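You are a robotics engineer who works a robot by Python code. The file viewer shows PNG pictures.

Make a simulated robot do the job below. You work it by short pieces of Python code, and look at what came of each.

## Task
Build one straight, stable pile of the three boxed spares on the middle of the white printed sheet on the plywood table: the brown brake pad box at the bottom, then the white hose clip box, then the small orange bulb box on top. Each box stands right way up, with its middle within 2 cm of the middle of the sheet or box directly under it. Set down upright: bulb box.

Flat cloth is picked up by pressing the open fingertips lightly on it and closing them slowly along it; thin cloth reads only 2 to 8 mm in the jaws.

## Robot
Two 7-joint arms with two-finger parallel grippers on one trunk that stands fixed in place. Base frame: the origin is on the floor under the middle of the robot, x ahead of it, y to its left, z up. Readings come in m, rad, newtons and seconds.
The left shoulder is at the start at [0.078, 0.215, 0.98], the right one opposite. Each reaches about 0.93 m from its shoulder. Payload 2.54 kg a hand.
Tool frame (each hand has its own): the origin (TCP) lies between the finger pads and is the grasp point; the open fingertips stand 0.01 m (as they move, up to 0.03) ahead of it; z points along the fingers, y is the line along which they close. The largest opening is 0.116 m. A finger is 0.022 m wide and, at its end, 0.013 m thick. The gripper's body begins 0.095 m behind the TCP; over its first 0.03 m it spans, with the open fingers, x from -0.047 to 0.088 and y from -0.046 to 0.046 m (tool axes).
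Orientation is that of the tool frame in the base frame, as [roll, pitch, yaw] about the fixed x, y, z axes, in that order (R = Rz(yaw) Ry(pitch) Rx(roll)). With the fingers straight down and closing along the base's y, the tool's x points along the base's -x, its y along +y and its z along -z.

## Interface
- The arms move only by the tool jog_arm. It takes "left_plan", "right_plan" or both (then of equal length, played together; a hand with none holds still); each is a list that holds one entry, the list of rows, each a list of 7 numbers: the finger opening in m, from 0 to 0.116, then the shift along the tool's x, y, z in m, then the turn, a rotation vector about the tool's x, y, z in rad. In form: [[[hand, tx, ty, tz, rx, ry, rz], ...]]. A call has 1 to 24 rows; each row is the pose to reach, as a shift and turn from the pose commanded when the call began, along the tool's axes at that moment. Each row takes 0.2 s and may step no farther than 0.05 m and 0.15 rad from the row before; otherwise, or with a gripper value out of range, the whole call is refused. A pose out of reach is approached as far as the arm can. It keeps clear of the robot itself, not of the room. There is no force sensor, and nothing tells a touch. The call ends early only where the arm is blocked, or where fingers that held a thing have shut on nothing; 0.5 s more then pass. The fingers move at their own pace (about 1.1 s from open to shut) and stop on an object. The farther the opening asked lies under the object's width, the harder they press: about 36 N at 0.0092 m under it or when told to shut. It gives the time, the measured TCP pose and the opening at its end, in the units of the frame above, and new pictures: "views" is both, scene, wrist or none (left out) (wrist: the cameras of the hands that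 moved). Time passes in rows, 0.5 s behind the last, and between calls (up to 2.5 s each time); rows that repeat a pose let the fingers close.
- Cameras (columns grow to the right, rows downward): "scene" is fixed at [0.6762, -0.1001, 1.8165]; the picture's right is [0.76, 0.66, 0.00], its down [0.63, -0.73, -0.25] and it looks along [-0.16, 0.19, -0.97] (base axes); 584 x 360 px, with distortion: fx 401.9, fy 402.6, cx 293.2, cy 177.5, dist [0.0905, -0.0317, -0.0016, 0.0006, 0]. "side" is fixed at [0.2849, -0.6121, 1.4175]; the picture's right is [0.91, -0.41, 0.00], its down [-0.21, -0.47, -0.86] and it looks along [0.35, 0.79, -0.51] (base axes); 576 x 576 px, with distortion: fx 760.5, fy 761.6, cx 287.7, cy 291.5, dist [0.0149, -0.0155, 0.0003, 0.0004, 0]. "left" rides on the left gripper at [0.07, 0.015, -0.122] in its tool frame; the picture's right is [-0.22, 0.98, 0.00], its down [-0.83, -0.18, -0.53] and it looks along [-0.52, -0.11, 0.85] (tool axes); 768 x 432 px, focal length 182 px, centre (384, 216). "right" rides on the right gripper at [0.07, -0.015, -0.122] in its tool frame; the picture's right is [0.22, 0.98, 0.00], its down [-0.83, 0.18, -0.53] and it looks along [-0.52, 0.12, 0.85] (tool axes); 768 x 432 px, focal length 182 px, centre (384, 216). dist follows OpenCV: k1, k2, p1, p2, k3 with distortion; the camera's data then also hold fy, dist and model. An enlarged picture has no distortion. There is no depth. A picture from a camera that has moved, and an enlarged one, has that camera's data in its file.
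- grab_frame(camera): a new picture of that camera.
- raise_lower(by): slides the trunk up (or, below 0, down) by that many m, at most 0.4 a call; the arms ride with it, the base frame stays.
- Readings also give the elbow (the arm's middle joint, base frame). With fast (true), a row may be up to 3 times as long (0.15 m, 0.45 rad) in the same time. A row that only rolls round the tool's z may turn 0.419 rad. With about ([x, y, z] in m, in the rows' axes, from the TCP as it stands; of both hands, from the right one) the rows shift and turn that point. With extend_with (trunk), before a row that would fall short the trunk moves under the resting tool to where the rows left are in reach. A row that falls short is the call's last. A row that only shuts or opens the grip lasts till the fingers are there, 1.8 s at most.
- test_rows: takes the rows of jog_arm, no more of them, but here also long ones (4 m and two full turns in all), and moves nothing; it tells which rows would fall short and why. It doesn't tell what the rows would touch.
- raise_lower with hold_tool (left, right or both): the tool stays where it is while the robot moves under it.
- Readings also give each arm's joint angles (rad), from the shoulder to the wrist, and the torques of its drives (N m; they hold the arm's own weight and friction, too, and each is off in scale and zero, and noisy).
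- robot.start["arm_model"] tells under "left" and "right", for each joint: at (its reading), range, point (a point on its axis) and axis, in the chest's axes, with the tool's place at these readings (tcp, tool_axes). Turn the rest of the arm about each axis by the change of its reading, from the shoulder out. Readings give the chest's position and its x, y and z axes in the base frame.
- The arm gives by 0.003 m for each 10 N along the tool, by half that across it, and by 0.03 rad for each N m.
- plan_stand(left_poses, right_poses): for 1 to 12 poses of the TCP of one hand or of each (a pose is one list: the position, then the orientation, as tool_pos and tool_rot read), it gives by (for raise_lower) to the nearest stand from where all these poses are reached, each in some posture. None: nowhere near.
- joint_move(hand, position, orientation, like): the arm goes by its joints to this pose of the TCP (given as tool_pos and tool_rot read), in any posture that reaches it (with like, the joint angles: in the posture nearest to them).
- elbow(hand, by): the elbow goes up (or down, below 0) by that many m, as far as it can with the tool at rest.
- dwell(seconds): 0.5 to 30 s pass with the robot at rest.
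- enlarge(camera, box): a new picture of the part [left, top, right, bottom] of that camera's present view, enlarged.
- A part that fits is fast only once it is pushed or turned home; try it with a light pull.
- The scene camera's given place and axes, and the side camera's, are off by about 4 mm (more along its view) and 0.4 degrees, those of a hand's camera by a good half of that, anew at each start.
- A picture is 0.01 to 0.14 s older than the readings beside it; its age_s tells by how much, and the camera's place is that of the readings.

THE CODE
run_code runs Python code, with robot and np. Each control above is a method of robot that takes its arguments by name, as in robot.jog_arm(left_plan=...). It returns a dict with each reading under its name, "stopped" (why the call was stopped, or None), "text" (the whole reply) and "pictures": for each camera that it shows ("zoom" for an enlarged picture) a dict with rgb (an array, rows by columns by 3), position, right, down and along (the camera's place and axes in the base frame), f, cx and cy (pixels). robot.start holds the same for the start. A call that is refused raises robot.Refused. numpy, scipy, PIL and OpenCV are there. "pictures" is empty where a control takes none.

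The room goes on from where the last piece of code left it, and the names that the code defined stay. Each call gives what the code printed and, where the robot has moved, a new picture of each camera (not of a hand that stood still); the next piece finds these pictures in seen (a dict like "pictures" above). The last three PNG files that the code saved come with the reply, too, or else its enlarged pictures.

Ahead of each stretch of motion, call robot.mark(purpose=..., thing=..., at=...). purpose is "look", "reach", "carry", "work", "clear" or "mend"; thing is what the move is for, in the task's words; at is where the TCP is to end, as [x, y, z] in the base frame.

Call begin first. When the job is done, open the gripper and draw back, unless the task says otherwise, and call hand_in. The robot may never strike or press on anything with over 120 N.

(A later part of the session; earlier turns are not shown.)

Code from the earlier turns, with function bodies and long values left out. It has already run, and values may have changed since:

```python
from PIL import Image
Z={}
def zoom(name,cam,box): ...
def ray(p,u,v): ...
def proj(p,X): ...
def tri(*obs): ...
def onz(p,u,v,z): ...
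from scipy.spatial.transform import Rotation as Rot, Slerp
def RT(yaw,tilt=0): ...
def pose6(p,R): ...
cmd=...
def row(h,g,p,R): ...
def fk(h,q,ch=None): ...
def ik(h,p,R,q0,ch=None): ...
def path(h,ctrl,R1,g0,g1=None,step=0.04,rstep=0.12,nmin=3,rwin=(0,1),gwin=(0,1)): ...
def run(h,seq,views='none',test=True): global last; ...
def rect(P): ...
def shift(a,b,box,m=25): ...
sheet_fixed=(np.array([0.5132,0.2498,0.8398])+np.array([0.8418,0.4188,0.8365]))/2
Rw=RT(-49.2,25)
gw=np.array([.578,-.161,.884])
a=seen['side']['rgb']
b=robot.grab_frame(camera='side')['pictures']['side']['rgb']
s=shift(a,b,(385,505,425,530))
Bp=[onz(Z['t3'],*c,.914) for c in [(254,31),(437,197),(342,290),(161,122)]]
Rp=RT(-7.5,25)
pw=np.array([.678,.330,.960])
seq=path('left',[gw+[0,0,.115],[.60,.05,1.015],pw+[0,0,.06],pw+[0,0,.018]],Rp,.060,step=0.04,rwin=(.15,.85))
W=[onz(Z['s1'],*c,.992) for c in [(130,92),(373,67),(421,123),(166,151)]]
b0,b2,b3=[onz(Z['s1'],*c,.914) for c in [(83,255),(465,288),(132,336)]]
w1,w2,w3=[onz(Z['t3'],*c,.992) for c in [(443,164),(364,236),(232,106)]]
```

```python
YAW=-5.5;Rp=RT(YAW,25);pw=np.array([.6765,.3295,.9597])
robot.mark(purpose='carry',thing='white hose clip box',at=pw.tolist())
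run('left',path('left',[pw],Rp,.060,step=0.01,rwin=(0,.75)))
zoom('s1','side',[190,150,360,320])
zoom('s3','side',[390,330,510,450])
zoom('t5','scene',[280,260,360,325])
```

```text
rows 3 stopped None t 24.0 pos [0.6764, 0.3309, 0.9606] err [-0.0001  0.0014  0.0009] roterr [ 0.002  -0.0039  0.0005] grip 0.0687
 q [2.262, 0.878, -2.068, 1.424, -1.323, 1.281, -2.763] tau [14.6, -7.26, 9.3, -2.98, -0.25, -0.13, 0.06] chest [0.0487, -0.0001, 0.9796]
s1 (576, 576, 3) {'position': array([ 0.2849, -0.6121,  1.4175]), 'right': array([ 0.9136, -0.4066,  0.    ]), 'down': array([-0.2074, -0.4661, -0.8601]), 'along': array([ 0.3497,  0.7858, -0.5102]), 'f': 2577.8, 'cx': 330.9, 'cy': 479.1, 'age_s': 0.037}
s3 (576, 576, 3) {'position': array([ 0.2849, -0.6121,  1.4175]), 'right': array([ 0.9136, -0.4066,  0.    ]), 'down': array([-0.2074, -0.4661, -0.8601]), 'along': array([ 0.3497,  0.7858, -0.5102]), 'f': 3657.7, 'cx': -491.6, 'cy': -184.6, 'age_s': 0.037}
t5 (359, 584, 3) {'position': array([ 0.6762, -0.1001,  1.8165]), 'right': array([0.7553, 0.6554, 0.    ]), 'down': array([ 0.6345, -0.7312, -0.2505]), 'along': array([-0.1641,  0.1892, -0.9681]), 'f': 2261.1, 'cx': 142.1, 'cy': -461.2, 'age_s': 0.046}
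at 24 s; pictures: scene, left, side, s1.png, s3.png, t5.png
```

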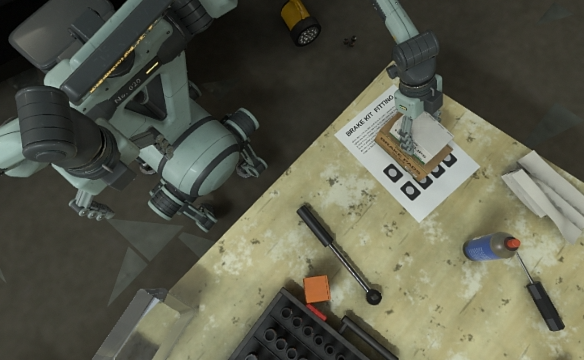

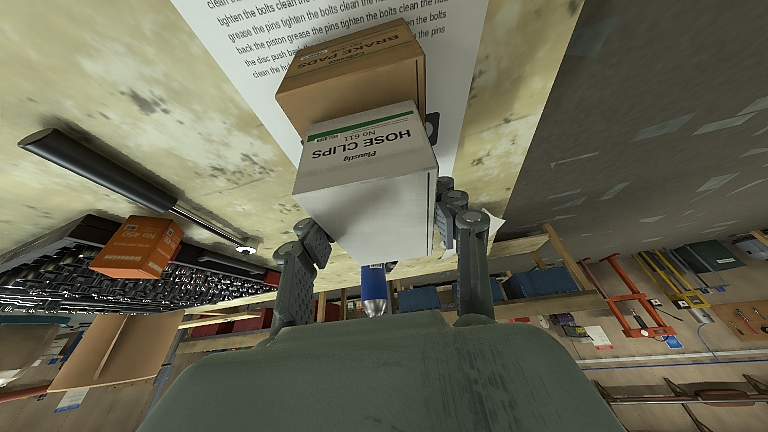

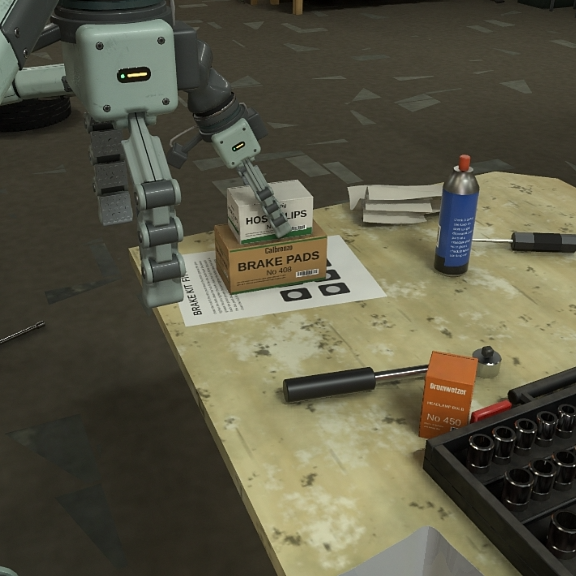

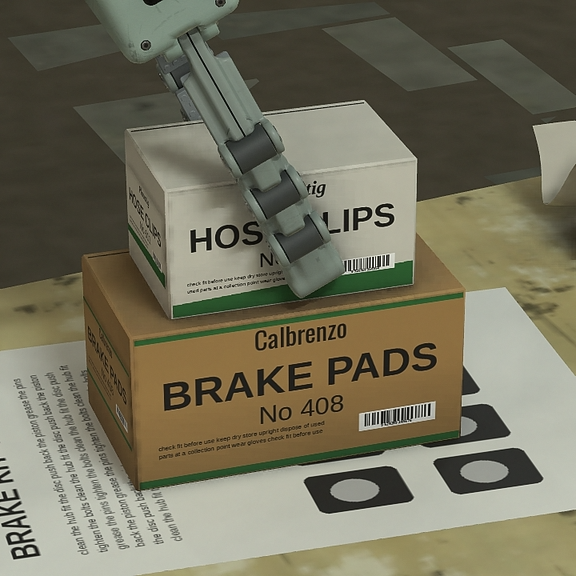

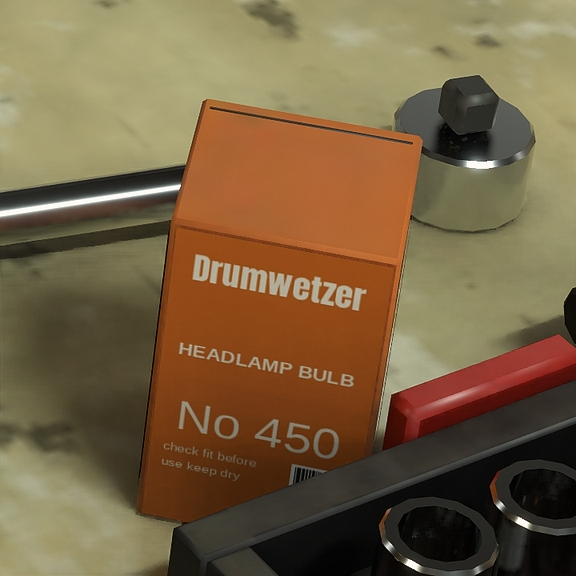

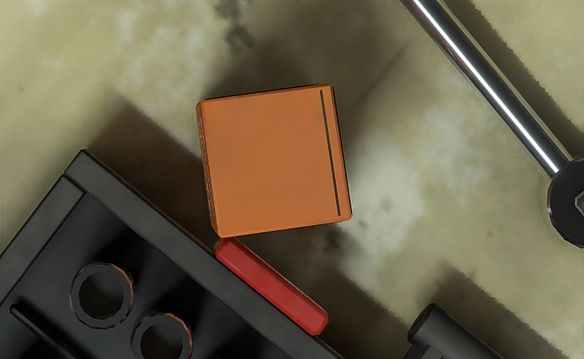

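```python
up=pw-0.075*Rp[:,2]
robot.mark(purpose='clear',thing='white hose clip box',at=up.tolist())
run('left',[(0.104,*cmd['left'])]+path('left',[up],Rp,.104,step=0.035))
Ro=RT(-41.6,35);go=np.array([.716,-.071,.920])
robot.mark(purpose='reach',thing='small orange bulb box',at=go.tolist())
pre=go-0.07*Ro[:,2]
run('left',path('left',[up+[-.01,-.07,.025],pre+[-.03,.06,.05],pre],Ro,.104,.082,step=0.045,rwin=(.15,.95),gwin=(.4,.6)))
zoom('s3','side',[370,290,530,450])
zoom('t3','scene',[365,90,465,190])
zoom('l1','left',[290,105,490,260])
```

```text
rows 5 stopped None t 26.0 pos [0.6429, 0.3319, 1.0293] err [-0.002  -0.0006  0.0016] roterr [ 0.002  -0.0039 -0.0015] grip 0.1038
 q [2.368, 0.892, -2.009, 1.421, -1.29, 1.436, -2.768] tau [14.72, -8.39, 10.14, -3.98, -0.34, -0.64, -0.07] chest [0.0486, -0.0002, 0.9796]
rows 11 stopped None t 28.7 pos [0.6851, -0.0457, 0.9767] err [-0.0009 -0.0014 -0.0006] roterr [ 0.0054  0.0017 -0.0005] grip 0.0819
 q [2.1, 0.325, -1.838, 1.332, -1.216, 1.023, -2.88] tau [17.92, 1.28, 9.57, -4.51, -0.31, -1.17, -0.07] chest [0.0485, -0.0002, 0.9795]
s3 (576, 576, 3) {'position': array([ 0.2849, -0.6121,  1.4175]), 'right': array([ 0.9136, -0.4066,  0.    ]), 'down': array([-0.2074, -0.4661, -0.8601]), 'along': array([ 0.3497,  0.7858, -0.5102]), 'f': 2743.7, 'cx': -296.7, 'cy': 5.4, 'age_s': 0.033}
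t3 (359, 584, 3) {'position': array([ 0.6762, -0.1001,  1.8165]), 'right': array([0.7553, 0.6554, 0.    ]), 'down': array([ 0.6345, -0.7312, -0.2505]), 'along': array([-0.1641,  0.1892, -0.9681]), 'f': 1457.8, 'cx': -144.2, 'cy': 314.1, 'age_s': 0.041}
l1 (432, 768, 3) {'position': array([0.6003, 0.0496, 1.037 ]), 'right': array([0.7802, 0.6132, 0.1233]), 'down': array([ 0.1586, -0.3846,  0.9094]), 'along': array([ 0.6051, -0.6899, -0.3974]), 'f': 508.3, 'cx': 367.3, 'cy': 309.4, 'age_s': 0.04}
at 29 s; pictures: scene, left, side, s3.png, t3.png, l1.png
```

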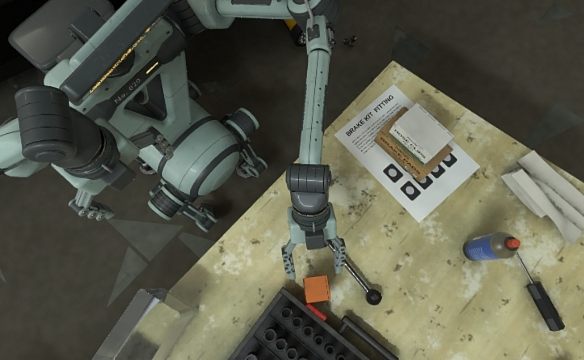

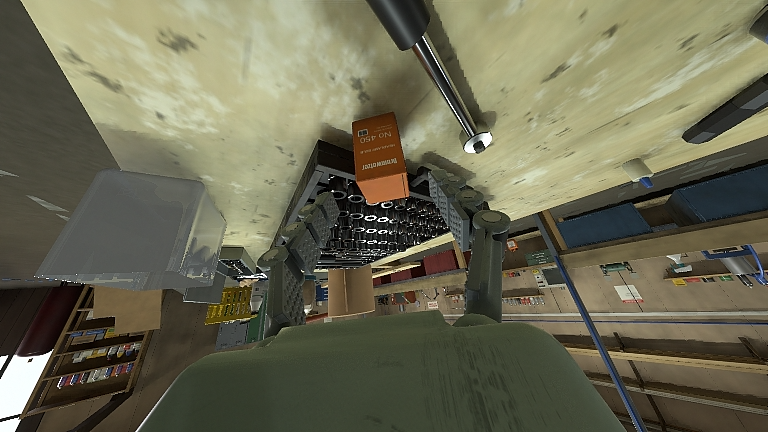

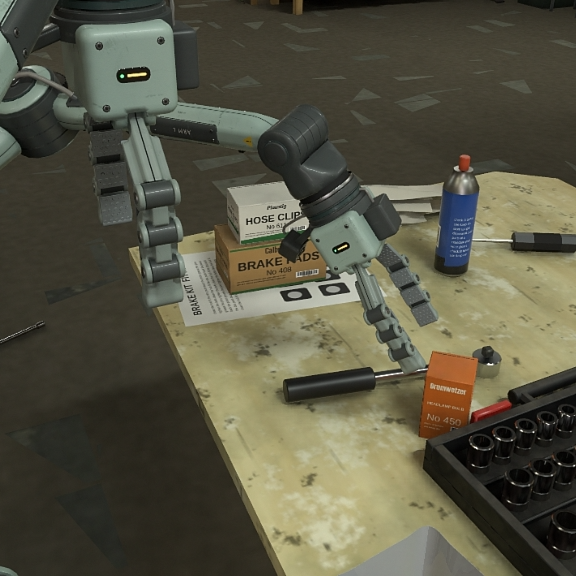

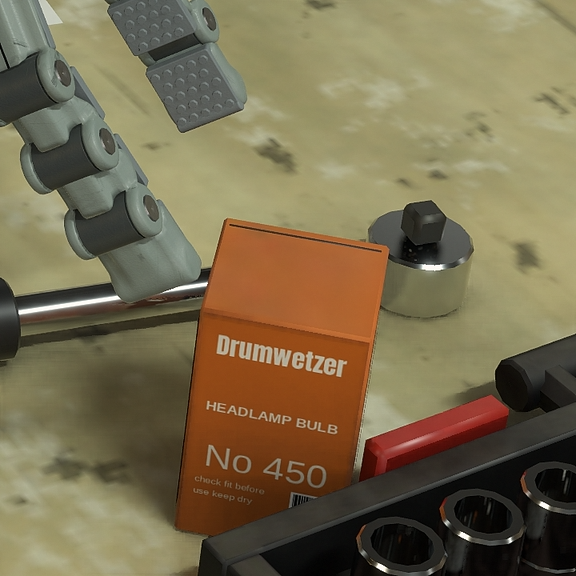

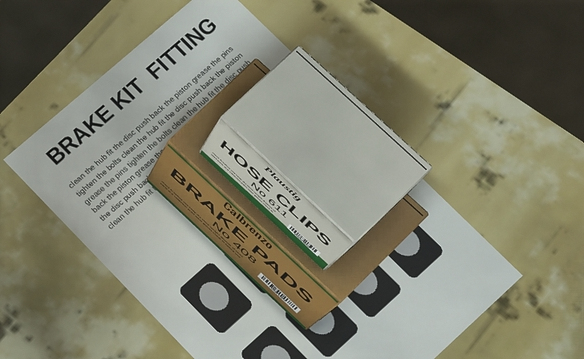

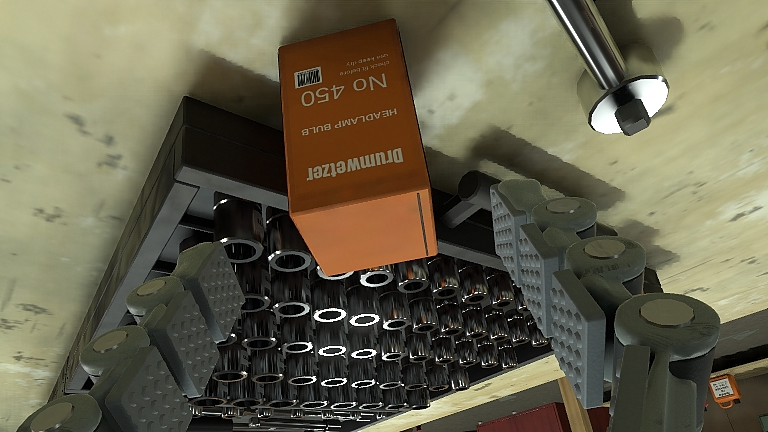

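```python
A=[];B=[]
for a,c,b in [((225,218),(429,187),(332,85)),((389,246),(438,254),(352,218)),((373,341),(327,277),(219,238)),((201,308),(289,213),(202,101))]:
    X,e=tri((Z['s3'],*a),(Z['l1'],*c),(Z['t5'],*b));A.append(X);B.append(onz(Z['l1'],*c,.928));print(X,e,B[-1])
print(rect(A),rect(B))
print('bottom',tri((Z['s3'],175,528),(Z['l1'],279,47)),'rim',tri((Z['s3'],202,540),(Z['l1'],182,166),(Z['t5'],83,150)))
tp=np.array(last['left_tool_pos']);Rm=Rot.from_euler('xyz',last['left_tool_rot']).as_matrix()
for a,c in [((181,132),(490,186)),((240,109),(495,250))]:
    X,e=tri((Z['s3'],*a),(Z['l1'],*c));print('tip',X,e,Rm.T@(X-tp),X[2]-tp[2])
Wp=[onz(Z['t3'],*c,.976) for c in [(299,46),(431,166),(354,239),(220,117)]];print(rect(Wp))
```

```text
[ 0.7186 -0.0422  0.9288] [0.0032, 0.0018, 0.0031] [ 0.7202 -0.0452  0.928 ]
[ 0.7558 -0.0747  0.9289] [0.0029, 0.0017, 0.0027] [ 0.7586 -0.0783  0.928 ]
[ 0.7224 -0.1126  0.9296] [0.0029, 0.0015, 0.0028] [ 0.7252 -0.1177  0.928 ]
[ 0.6848 -0.0791  0.929 ] [0.0021, 0.0019, 0.0032] [ 0.6845 -0.0821  0.928 ]
(array([ 0.7204, -0.0771,  0.9291]), np.float64(-41.4), np.float64(-41.9), np.float64(0.0499), np.float64(0.0503)) (array([ 0.7221, -0.0808,  0.928 ]), np.float64(-41.0), np.float64(-42.2), np.float64(0.0524), np.float64(0.0515))
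bottom (array([ 0.683 , -0.0792,  0.845 ]), [0.001, 0.001]) rim (array([ 0.6615, -0.1237,  0.8845]), [0.0025, 0.0021, 0.0036])
tip [ 0.7132 -0.0181  0.9475] [0.0012, 0.0012] [0.0145 0.0392 0.0256] -0.02919376522693351
tip [ 0.7257 -0.0298  0.9598] [0.0013, 0.0013] [-0.0065  0.0388  0.0252] -0.016904860600867155
(array([0.6798, 0.3362, 0.976 ]), np.float64(-5.5), np.float64(-6.7), np.float64(0.1093), np.float64(0.07))
at 29 s; pictures: none, as the robot has not moved
```

```python
go=np.array([.7157,-.0727,.922])
robot.mark(purpose='reach',thing='small orange bulb box',at=go.tolist())
a=seen['side']['rgb']
run('left',path('left',[go],Ro,.082,step=0.025))
b=robot.grab_frame(camera='side')['pictures']['side']['rgb']
s=shift(a,b,(455,385,474,422));print(s)
if abs(s[0])<=1 and abs(s[1])<=1:
    run('left',[(0.043,*cmd['left'])],test=False)
zoom('s3','side',[370,290,530,450])
zoom('l1','left',[240,80,540,320])
```

```text
rows 4 stopped None t 29.9 pos [0.7145, -0.0757, 0.9233] err [-0.0012 -0.003   0.0013] roterr [ 0.0048  0.0022 -0.0011] grip 0.0819
 q [1.99, 0.229, -1.857, 1.218, -1.265, 0.955, -2.896] tau [19.31, 1.71, 9.29, -3.92, -0.51, -1.18, 0.02] chest [0.0486, -0.0002, 0.9795]
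(0, 0, 0.8276724815368652)
rows 1 stopped None t 30.8 pos [0.7143, -0.0756, 0.9234] err [-0.0014 -0.0029  0.0014] roterr [-0.003  -0.0042  0.0008] grip 0.0488
 q [1.99, 0.234, -1.859, 1.229, -1.271, 0.944, -2.889] tau [18.84, 1.5, 9.63, -4.11, -0.32, -0.99, -0.02] chest [0.0486, -0.0002, 0.9795]
s3 (576, 576, 3) {'position': array([ 0.2849, -0.6121,  1.4175]), 'right': array([ 0.9136, -0.4066,  0.    ]), 'down': array([-0.2074, -0.4661, -0.8601]), 'along': array([ 0.3497,  0.7858, -0.5102]), 'f': 2743.7, 'cx': -296.7, 'cy': 5.4, 'age_s': 0.04}
l1 (432, 768, 3) {'position': array([0.6305, 0.0207, 0.9819]), 'right': array([0.7791, 0.6148, 0.123 ]), 'down': array([ 0.1531, -0.3767,  0.9136]), 'along': array([ 0.6079, -0.6929, -0.3876]), 'f': 328.3, 'cx': 373.2, 'cy': 244.8, 'age_s': 0.047}
at 31 s; pictures: scene, left, side, s3.png, l1.png
```

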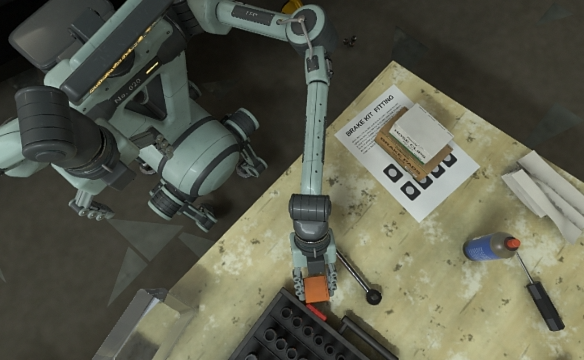

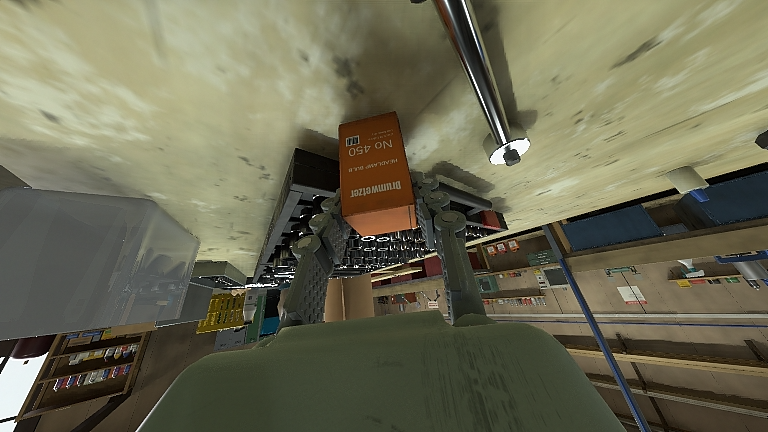

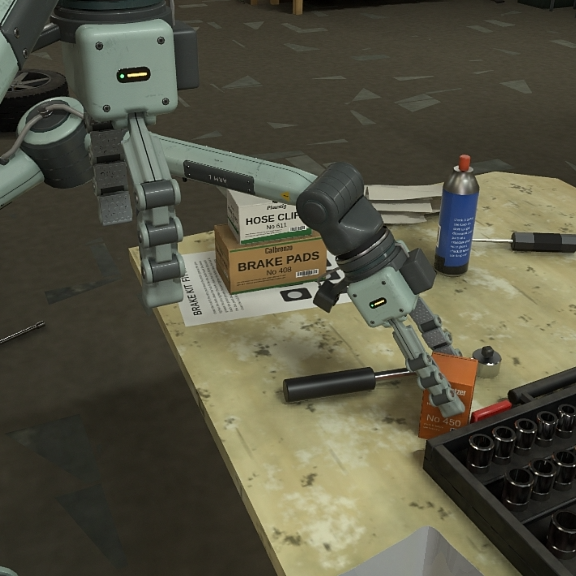

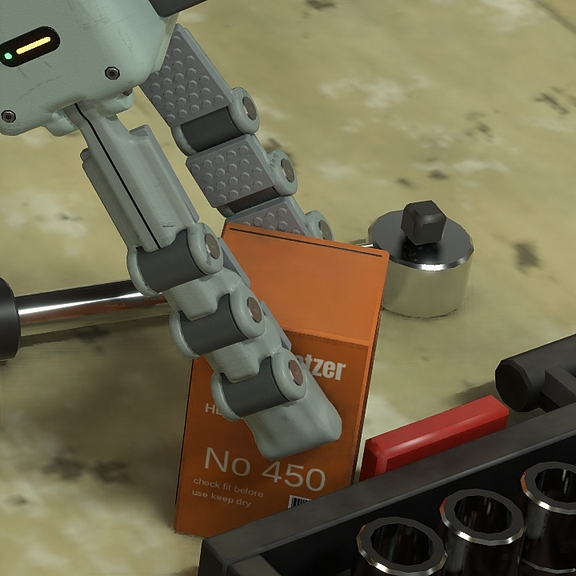

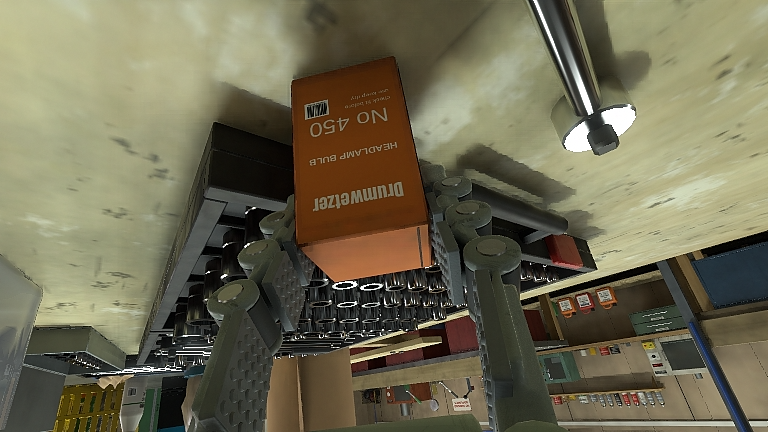

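```python
Rp=RT(YAW,35);po=np.array([.672,.331,1.059])
robot.mark(purpose='carry',thing='small orange bulb box',at=po.tolist())
seq=path('left',[go+[-.008,.012,.10],[.68,.17,1.125],po+[0,0,.065],po+[0,0,.018]],Rp,.043,step=0.04,rwin=(.15,.85))
print(np.array([s[1] for s in seq]))
run('left',seq)
zoom('s1','side',[180,110,370,300])
zoom('t3','scene',[370,85,475,190])
zoom('l1','left',[240,20,540,280])
```

```text
[[ 0.7149 -0.0713  0.9315]
 [ 0.7126 -0.0648  0.9571]
 [ 0.709  -0.0496  0.9896]
 [ 0.7049 -0.0268  1.0189]
 [ 0.7007  0.0013  1.0432]
 [ 0.6965  0.0328  1.0628]
 [ 0.6924  0.0665  1.0787]
 [ 0.6885  0.101   1.0926]
 [ 0.6849  0.1362  1.1048]
 [ 0.6815  0.1721  1.1147]
 [ 0.6786  0.2087  1.1216]
 [ 0.6762  0.2459  1.1245]
 [ 0.6744  0.2832  1.1218]
 [ 0.6727  0.3164  1.1086]
 [ 0.672   0.3301  1.0866]
 [ 0.672   0.331   1.077 ]]
rows 16 stopped None t 34.5 pos [0.6704, 0.3308, 1.0799] err [-0.0016 -0.0002  0.0029] roterr [-0.0004  0.0009  0.0031] grip 0.0491
 q [2.396, 0.876, -1.976, 1.377, -1.337, 1.344, -2.775] tau [13.79, -8.56, 9.83, -4.1, -0.54, -1.06, -0.08] chest [0.0486, -0.0002, 0.9795]
s1 (576, 576, 3) {'position': array([ 0.2849, -0.6121,  1.4175]), 'right': array([ 0.9136, -0.4066,  0.    ]), 'down': array([-0.2074, -0.4661, -0.8601]), 'along': array([ 0.3497,  0.7858, -0.5102]), 'f': 2305.5, 'cx': 326.4, 'cy': 549.5, 'age_s': 0.04}
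t3 (359, 584, 3) {'position': array([ 0.6762, -0.1001,  1.8165]), 'right': array([0.7553, 0.6554, 0.    ]), 'down': array([ 0.6345, -0.7312, -0.2505]), 'along': array([-0.1641,  0.1892, -0.9681]), 'f': 1389.2, 'cx': -148.4, 'cy': 316.2, 'age_s': 0.049}
l1 (432, 768, 3) {'position': array([0.5455, 0.3588, 1.1402]), 'right': array([0.2667, 0.9559, 0.1228]), 'down': array([ 0.3518, -0.2151,  0.9111]), 'along': array([ 0.8973, -0.1997, -0.3937]), 'f': 303.0, 'cx': 374.0, 'cy': 325.7, 'age_s': 0.047}
at 34 s; pictures: scene, left, side, s1.png, t3.png, l1.png
```

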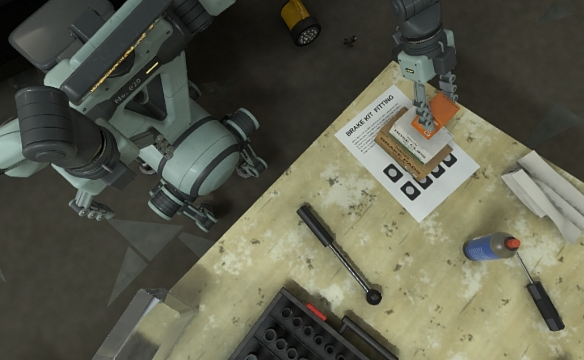

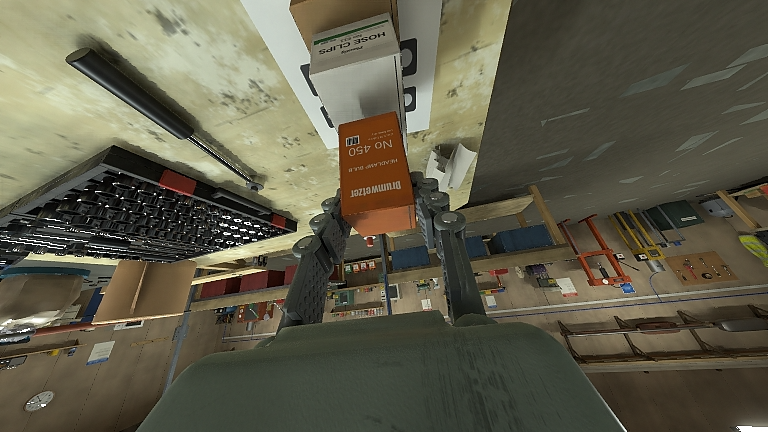

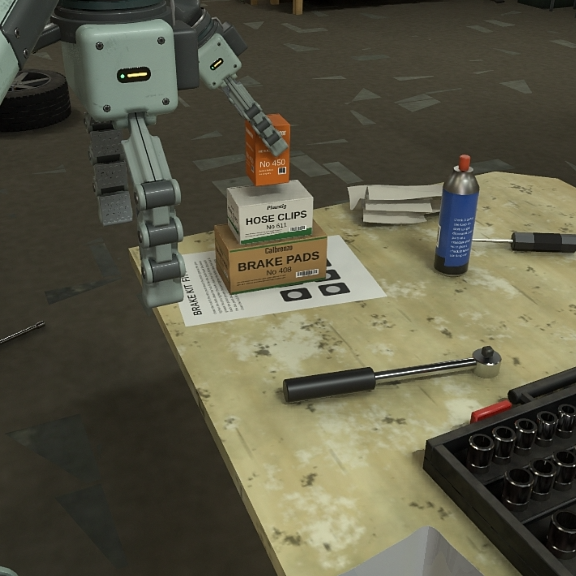

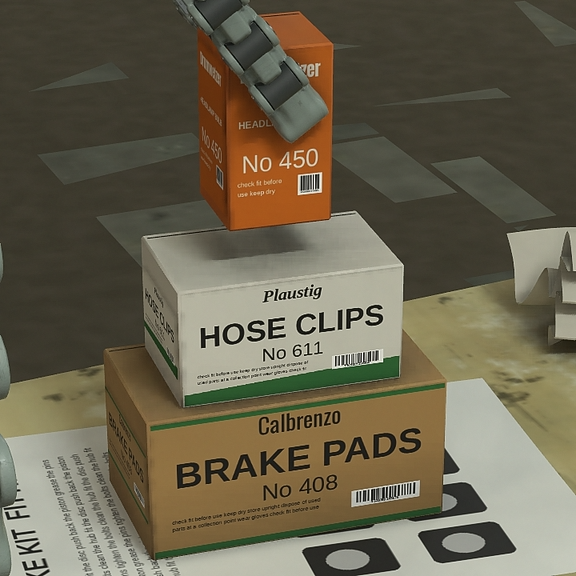

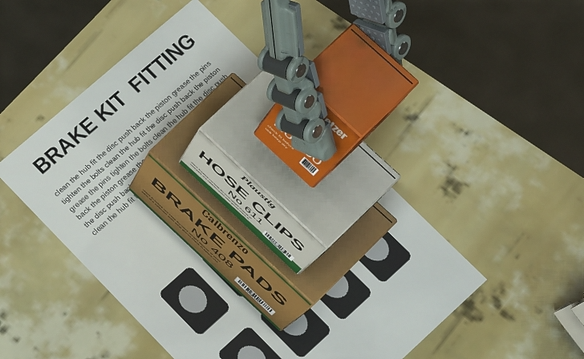

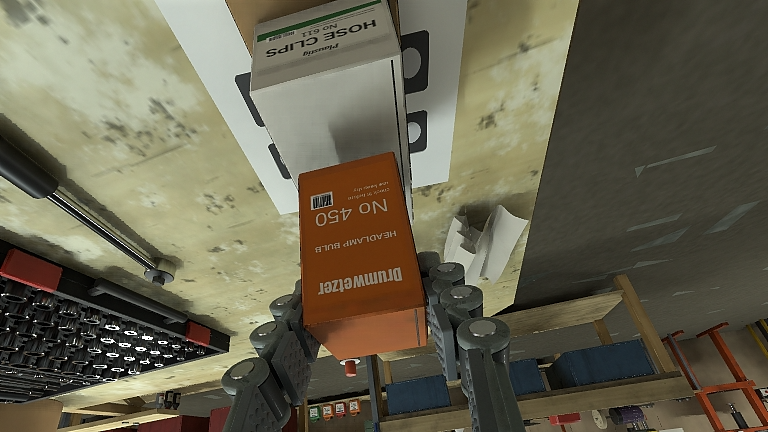

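```python
O=[tri((Z['s1'],*a),(Z['t3'],*b)) for a,b in [((229,231),(254,134)),((331,218),(314,188)),((302,11),(419,82)),((333,43),(363,141))]];print(O)
Wq=[tri((Z['s1'],*a),(Z['t3'],*b)) for a,b in [((177,291),(199,131)),((404,263),(326,247)),((355,210),(399,177))]];print(Wq)
n=np.array([np.sin(np.radians(5.5)),np.cos(np.radians(5.5)),0])
oc=(O[0][0]+O[1][0])/2+.025*n;wc=(Wq[0][0]+Wq[2][0])/2;print(oc,wc,oc-wc)
print('hand cam',[onz(Z['l1'],*c,.980) for c in [(251,92),(402,53)]],[onz(Z['l1'],*c,1.000) for c in [(299,174),(394,152)]])
```

```text
[(array([0.65  , 0.3164, 0.9979]), [0.0014, 0.0014]), (array([0.7   , 0.3121, 0.9976]), [0.0013, 0.0013]), (array([0.7054, 0.3599, 1.0829]), [0.0005, 0.0005]), (array([0.7011, 0.3108, 1.0824]), [0.0021, 0.0021])]
[(array([0.6205, 0.3059, 0.977 ]), [0.0023, 0.0023]), (array([0.7302, 0.2957, 0.976 ]), [0.0009, 0.0009]), (array([0.7372, 0.3653, 0.9755]), [0.0016, 0.0016])]
[0.6774 0.3392 0.9978] [0.6788 0.3356 0.9762] [-0.0014  0.0036  0.0215]
hand cam [array([0.6179, 0.2998, 0.98  ]), array([0.6262, 0.3698, 0.98  ])] [array([0.6498, 0.3065, 1.    ]), array([0.6556, 0.3567, 1.    ])]
at 34 s; pictures: none, as the robot has not moved
```

```python
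po=np.array([.672,.330,1.0568])
robot.mark(purpose='carry',thing='small orange bulb box',at=po.tolist())
run('left',path('left',[po],Rp,.043,step=0.008))
zoom('s1','side',[180,110,370,300])
zoom('t3','scene',[370,85,475,190])
zoom('l1','left',[240,20,540,280])
```

```text
rows 4 stopped None t 35.8 pos [0.6713, 0.3288, 1.0581] err [-0.0007 -0.0012  0.0013] roterr [-0.0026 -0.0049  0.0019] grip 0.0491
 q [2.391, 0.899, -2.011, 1.435, -1.351, 1.292, -2.747] tau [13.31, -8.52, 9.28, -3.65, -0.29, -0.76, -0.07] chest [0.0484, -0.0003, 0.9797]
s1 (576, 576, 3) {'position': array([ 0.2849, -0.6121,  1.4175]), 'right': array([ 0.9136, -0.4066,  0.    ]), 'down': array([-0.2074, -0.4661, -0.8601]), 'along': array([ 0.3497,  0.7858, -0.5102]), 'f': 2305.5, 'cx': 326.4, 'cy': 549.5, 'age_s': 0.035}
t3 (359, 584, 3) {'position': array([ 0.6762, -0.1001,  1.8165]), 'right': array([0.7553, 0.6554, 0.    ]), 'down': array([ 0.6345, -0.7312, -0.2505]), 'along': array([-0.1641,  0.1892, -0.9681]), 'f': 1389.2, 'cx': -148.4, 'cy': 316.2, 'age_s': 0.043}
l1 (432, 768, 3) {'position': array([0.5452, 0.3563, 1.1166]), 'right': array([0.2663, 0.9562, 0.1219]), 'down': array([ 0.3484, -0.2133,  0.9128]), 'along': array([ 0.8988, -0.2006, -0.3899]), 'f': 303.0, 'cx': 374.0, 'cy': 325.7, 'age_s': 0.041}
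at 36 s; pictures: scene, left, side, s1.png, t3.png, l1.png
```

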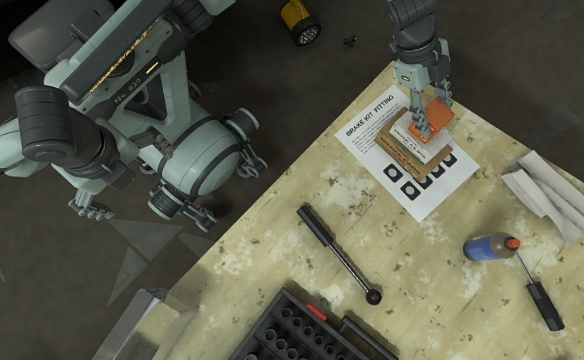

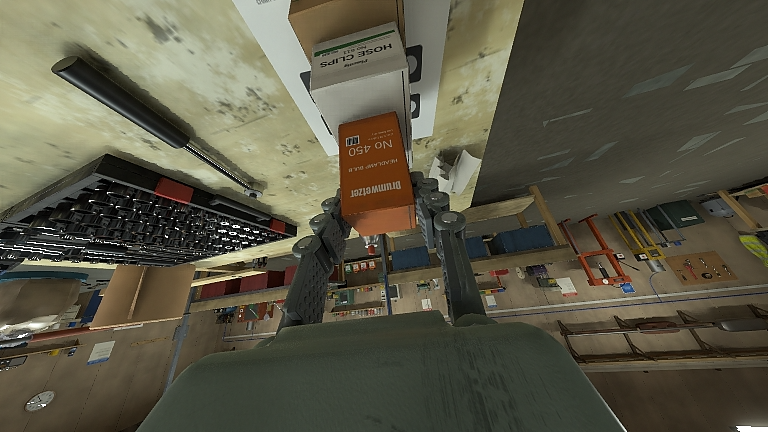

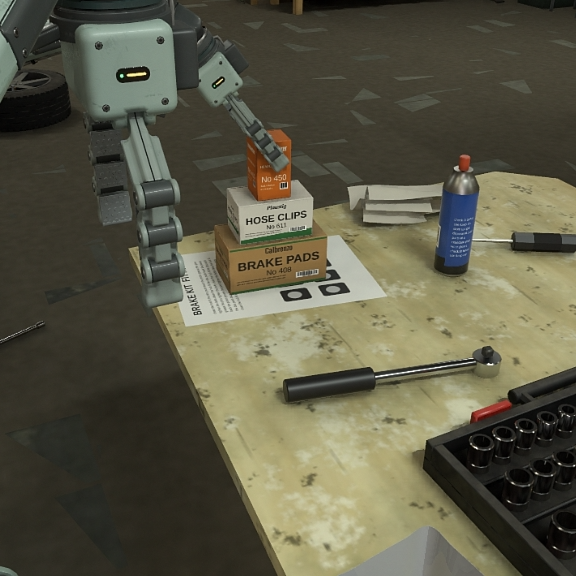

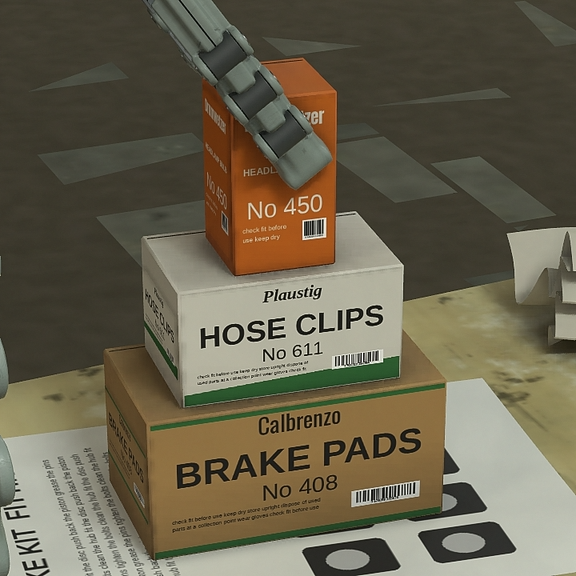

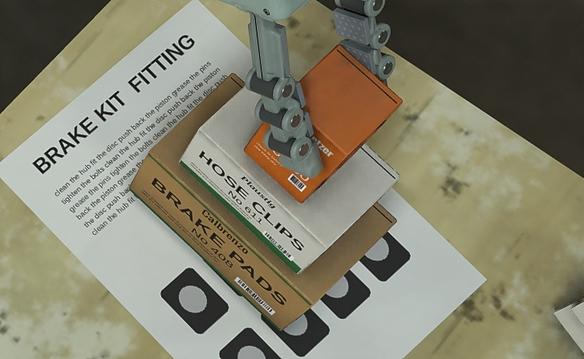

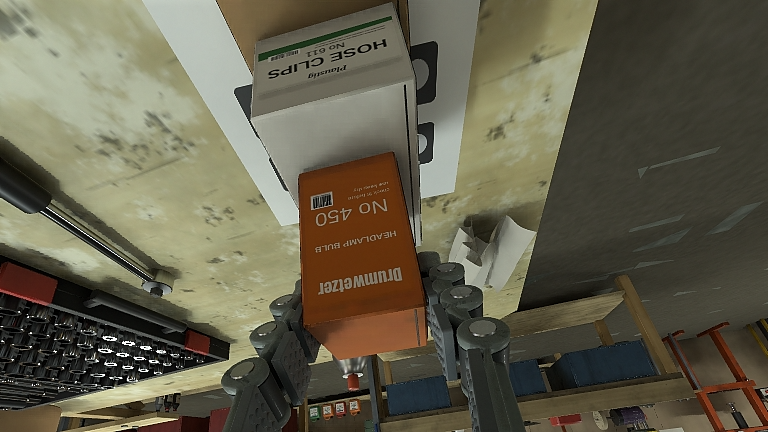

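```python
end=po+np.array([-.13,.012,.13])
robot.mark(purpose='clear',thing='small orange bulb box',at=end.tolist())
run('left',[(0.09,*cmd['left'])]+path('left',[po-0.09*Rp[:,2],end],Rp,.09,.116,step=0.04,gwin=(0,.3)))
zoom('s1','side',[180,110,370,300])
zoom('t3','scene',[370,85,475,190])
a=robot.start['pictures']['scene']['rgb'];b=robot.grab_frame(camera='scene')['pictures']['scene']['rgb']
Image.fromarray(np.vstack([a,b])).save('cmp.png')
```

```text
rows 8 stopped None t 38.4 pos [0.5407, 0.3413, 1.1868] err [-0.0013 -0.0007  0.    ] roterr [ 0.0037 -0.0005  0.002 ] grip 0.1159
 q [2.688, 0.965, -1.915, 1.482, -1.253, 1.653, -2.735] tau [9.6, -10.68, 7.82, -4.08, -0.51, -0.87, -0.06] chest [0.0486, -0.0002, 0.9798]
s1 (576, 576, 3) {'position': array([ 0.2849, -0.6121,  1.4175]), 'right': array([ 0.9136, -0.4066,  0.    ]), 'down': array([-0.2074, -0.4661, -0.8601]), 'along': array([ 0.3497,  0.7858, -0.5102]), 'f': 2305.5, 'cx': 326.4, 'cy': 549.5, 'age_s': 0.039}
t3 (359, 584, 3) {'position': array([ 0.6762, -0.1001,  1.8165]), 'right': array([0.7553, 0.6554, 0.    ]), 'down': array([ 0.6345, -0.7312, -0.2505]), 'along': array([-0.1641,  0.1892, -0.9681]), 'f': 1389.2, 'cx': -148.4, 'cy': 316.2, 'age_s': 0.047}
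at 38 s; pictures: scene, left, side, s1.png, t3.png, cmp.png
```

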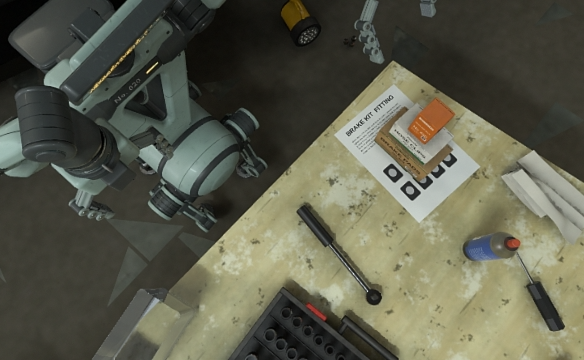

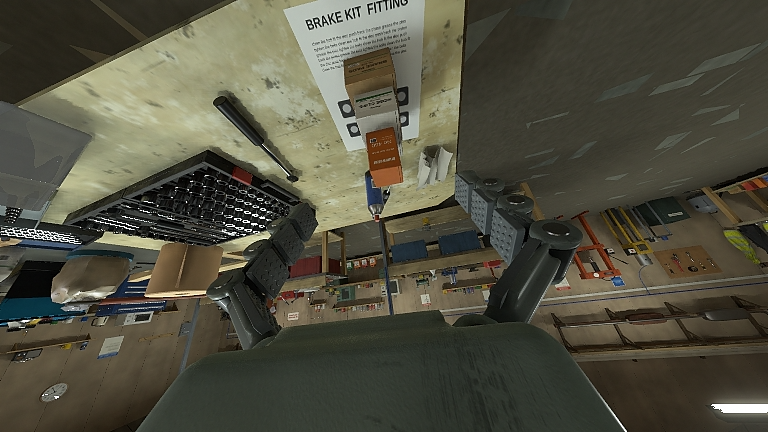

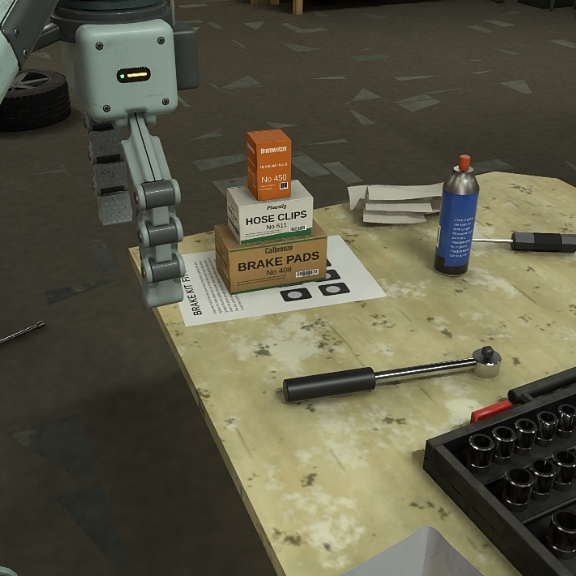

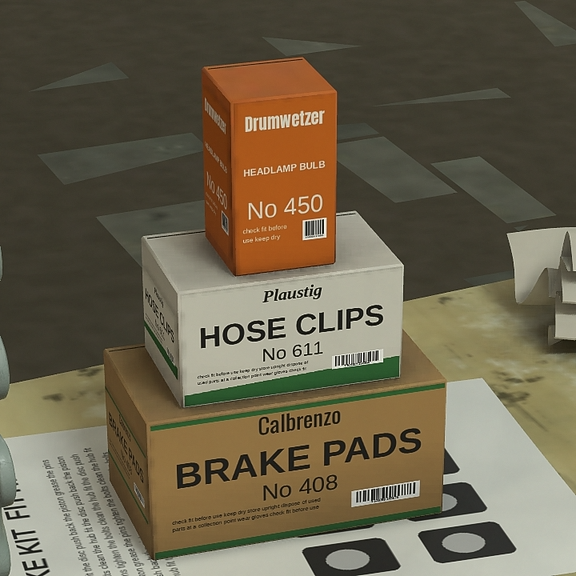

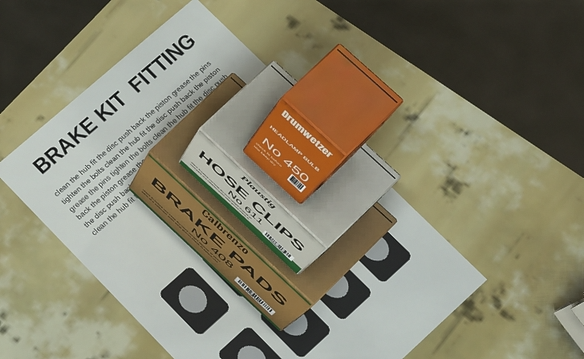

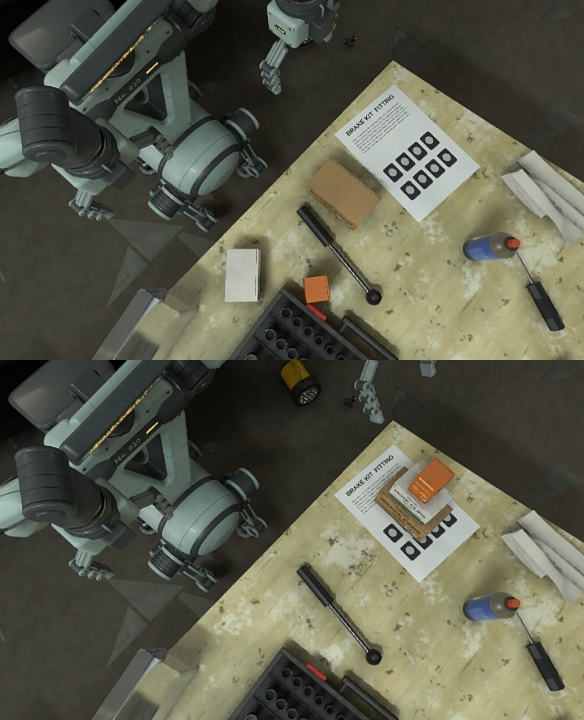

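```python
def mid(prs): return np.mean([tri((Z['s1'],*a),(Z['t3'],*b))[0] for a,b in prs],0)
o=mid([((202,66),(339,44)),((303,57),(403,100)),((337,90),(348,157)),((232,101),(283,98))])
w=mid([((141,236),(273,61)),((355,210),(399,177)),((404,263),(326,247)),((177,291),(199,131))])
b=mid([((104,348),(232,73)),((446,376),(313,305))])
print(sheet_fixed,b,w,o)
print([round(1000*np.linalg.norm((p-q)[:2]),1) for p,q in [(b,sheet_fixed),(w,b),(o,w)]],'mm')
```

```text
[0.6775 0.3343 0.8381] [0.6794 0.3352 0.9162] [0.6789 0.336  0.976 ] [0.6786 0.3356 1.0615]
[np.float64(2.1), np.float64(1.0), np.float64(0.5)] mm
at 38 s; pictures: none, as the robot has not moved
```

Request:
hand_in()

```text
Handed in.
```

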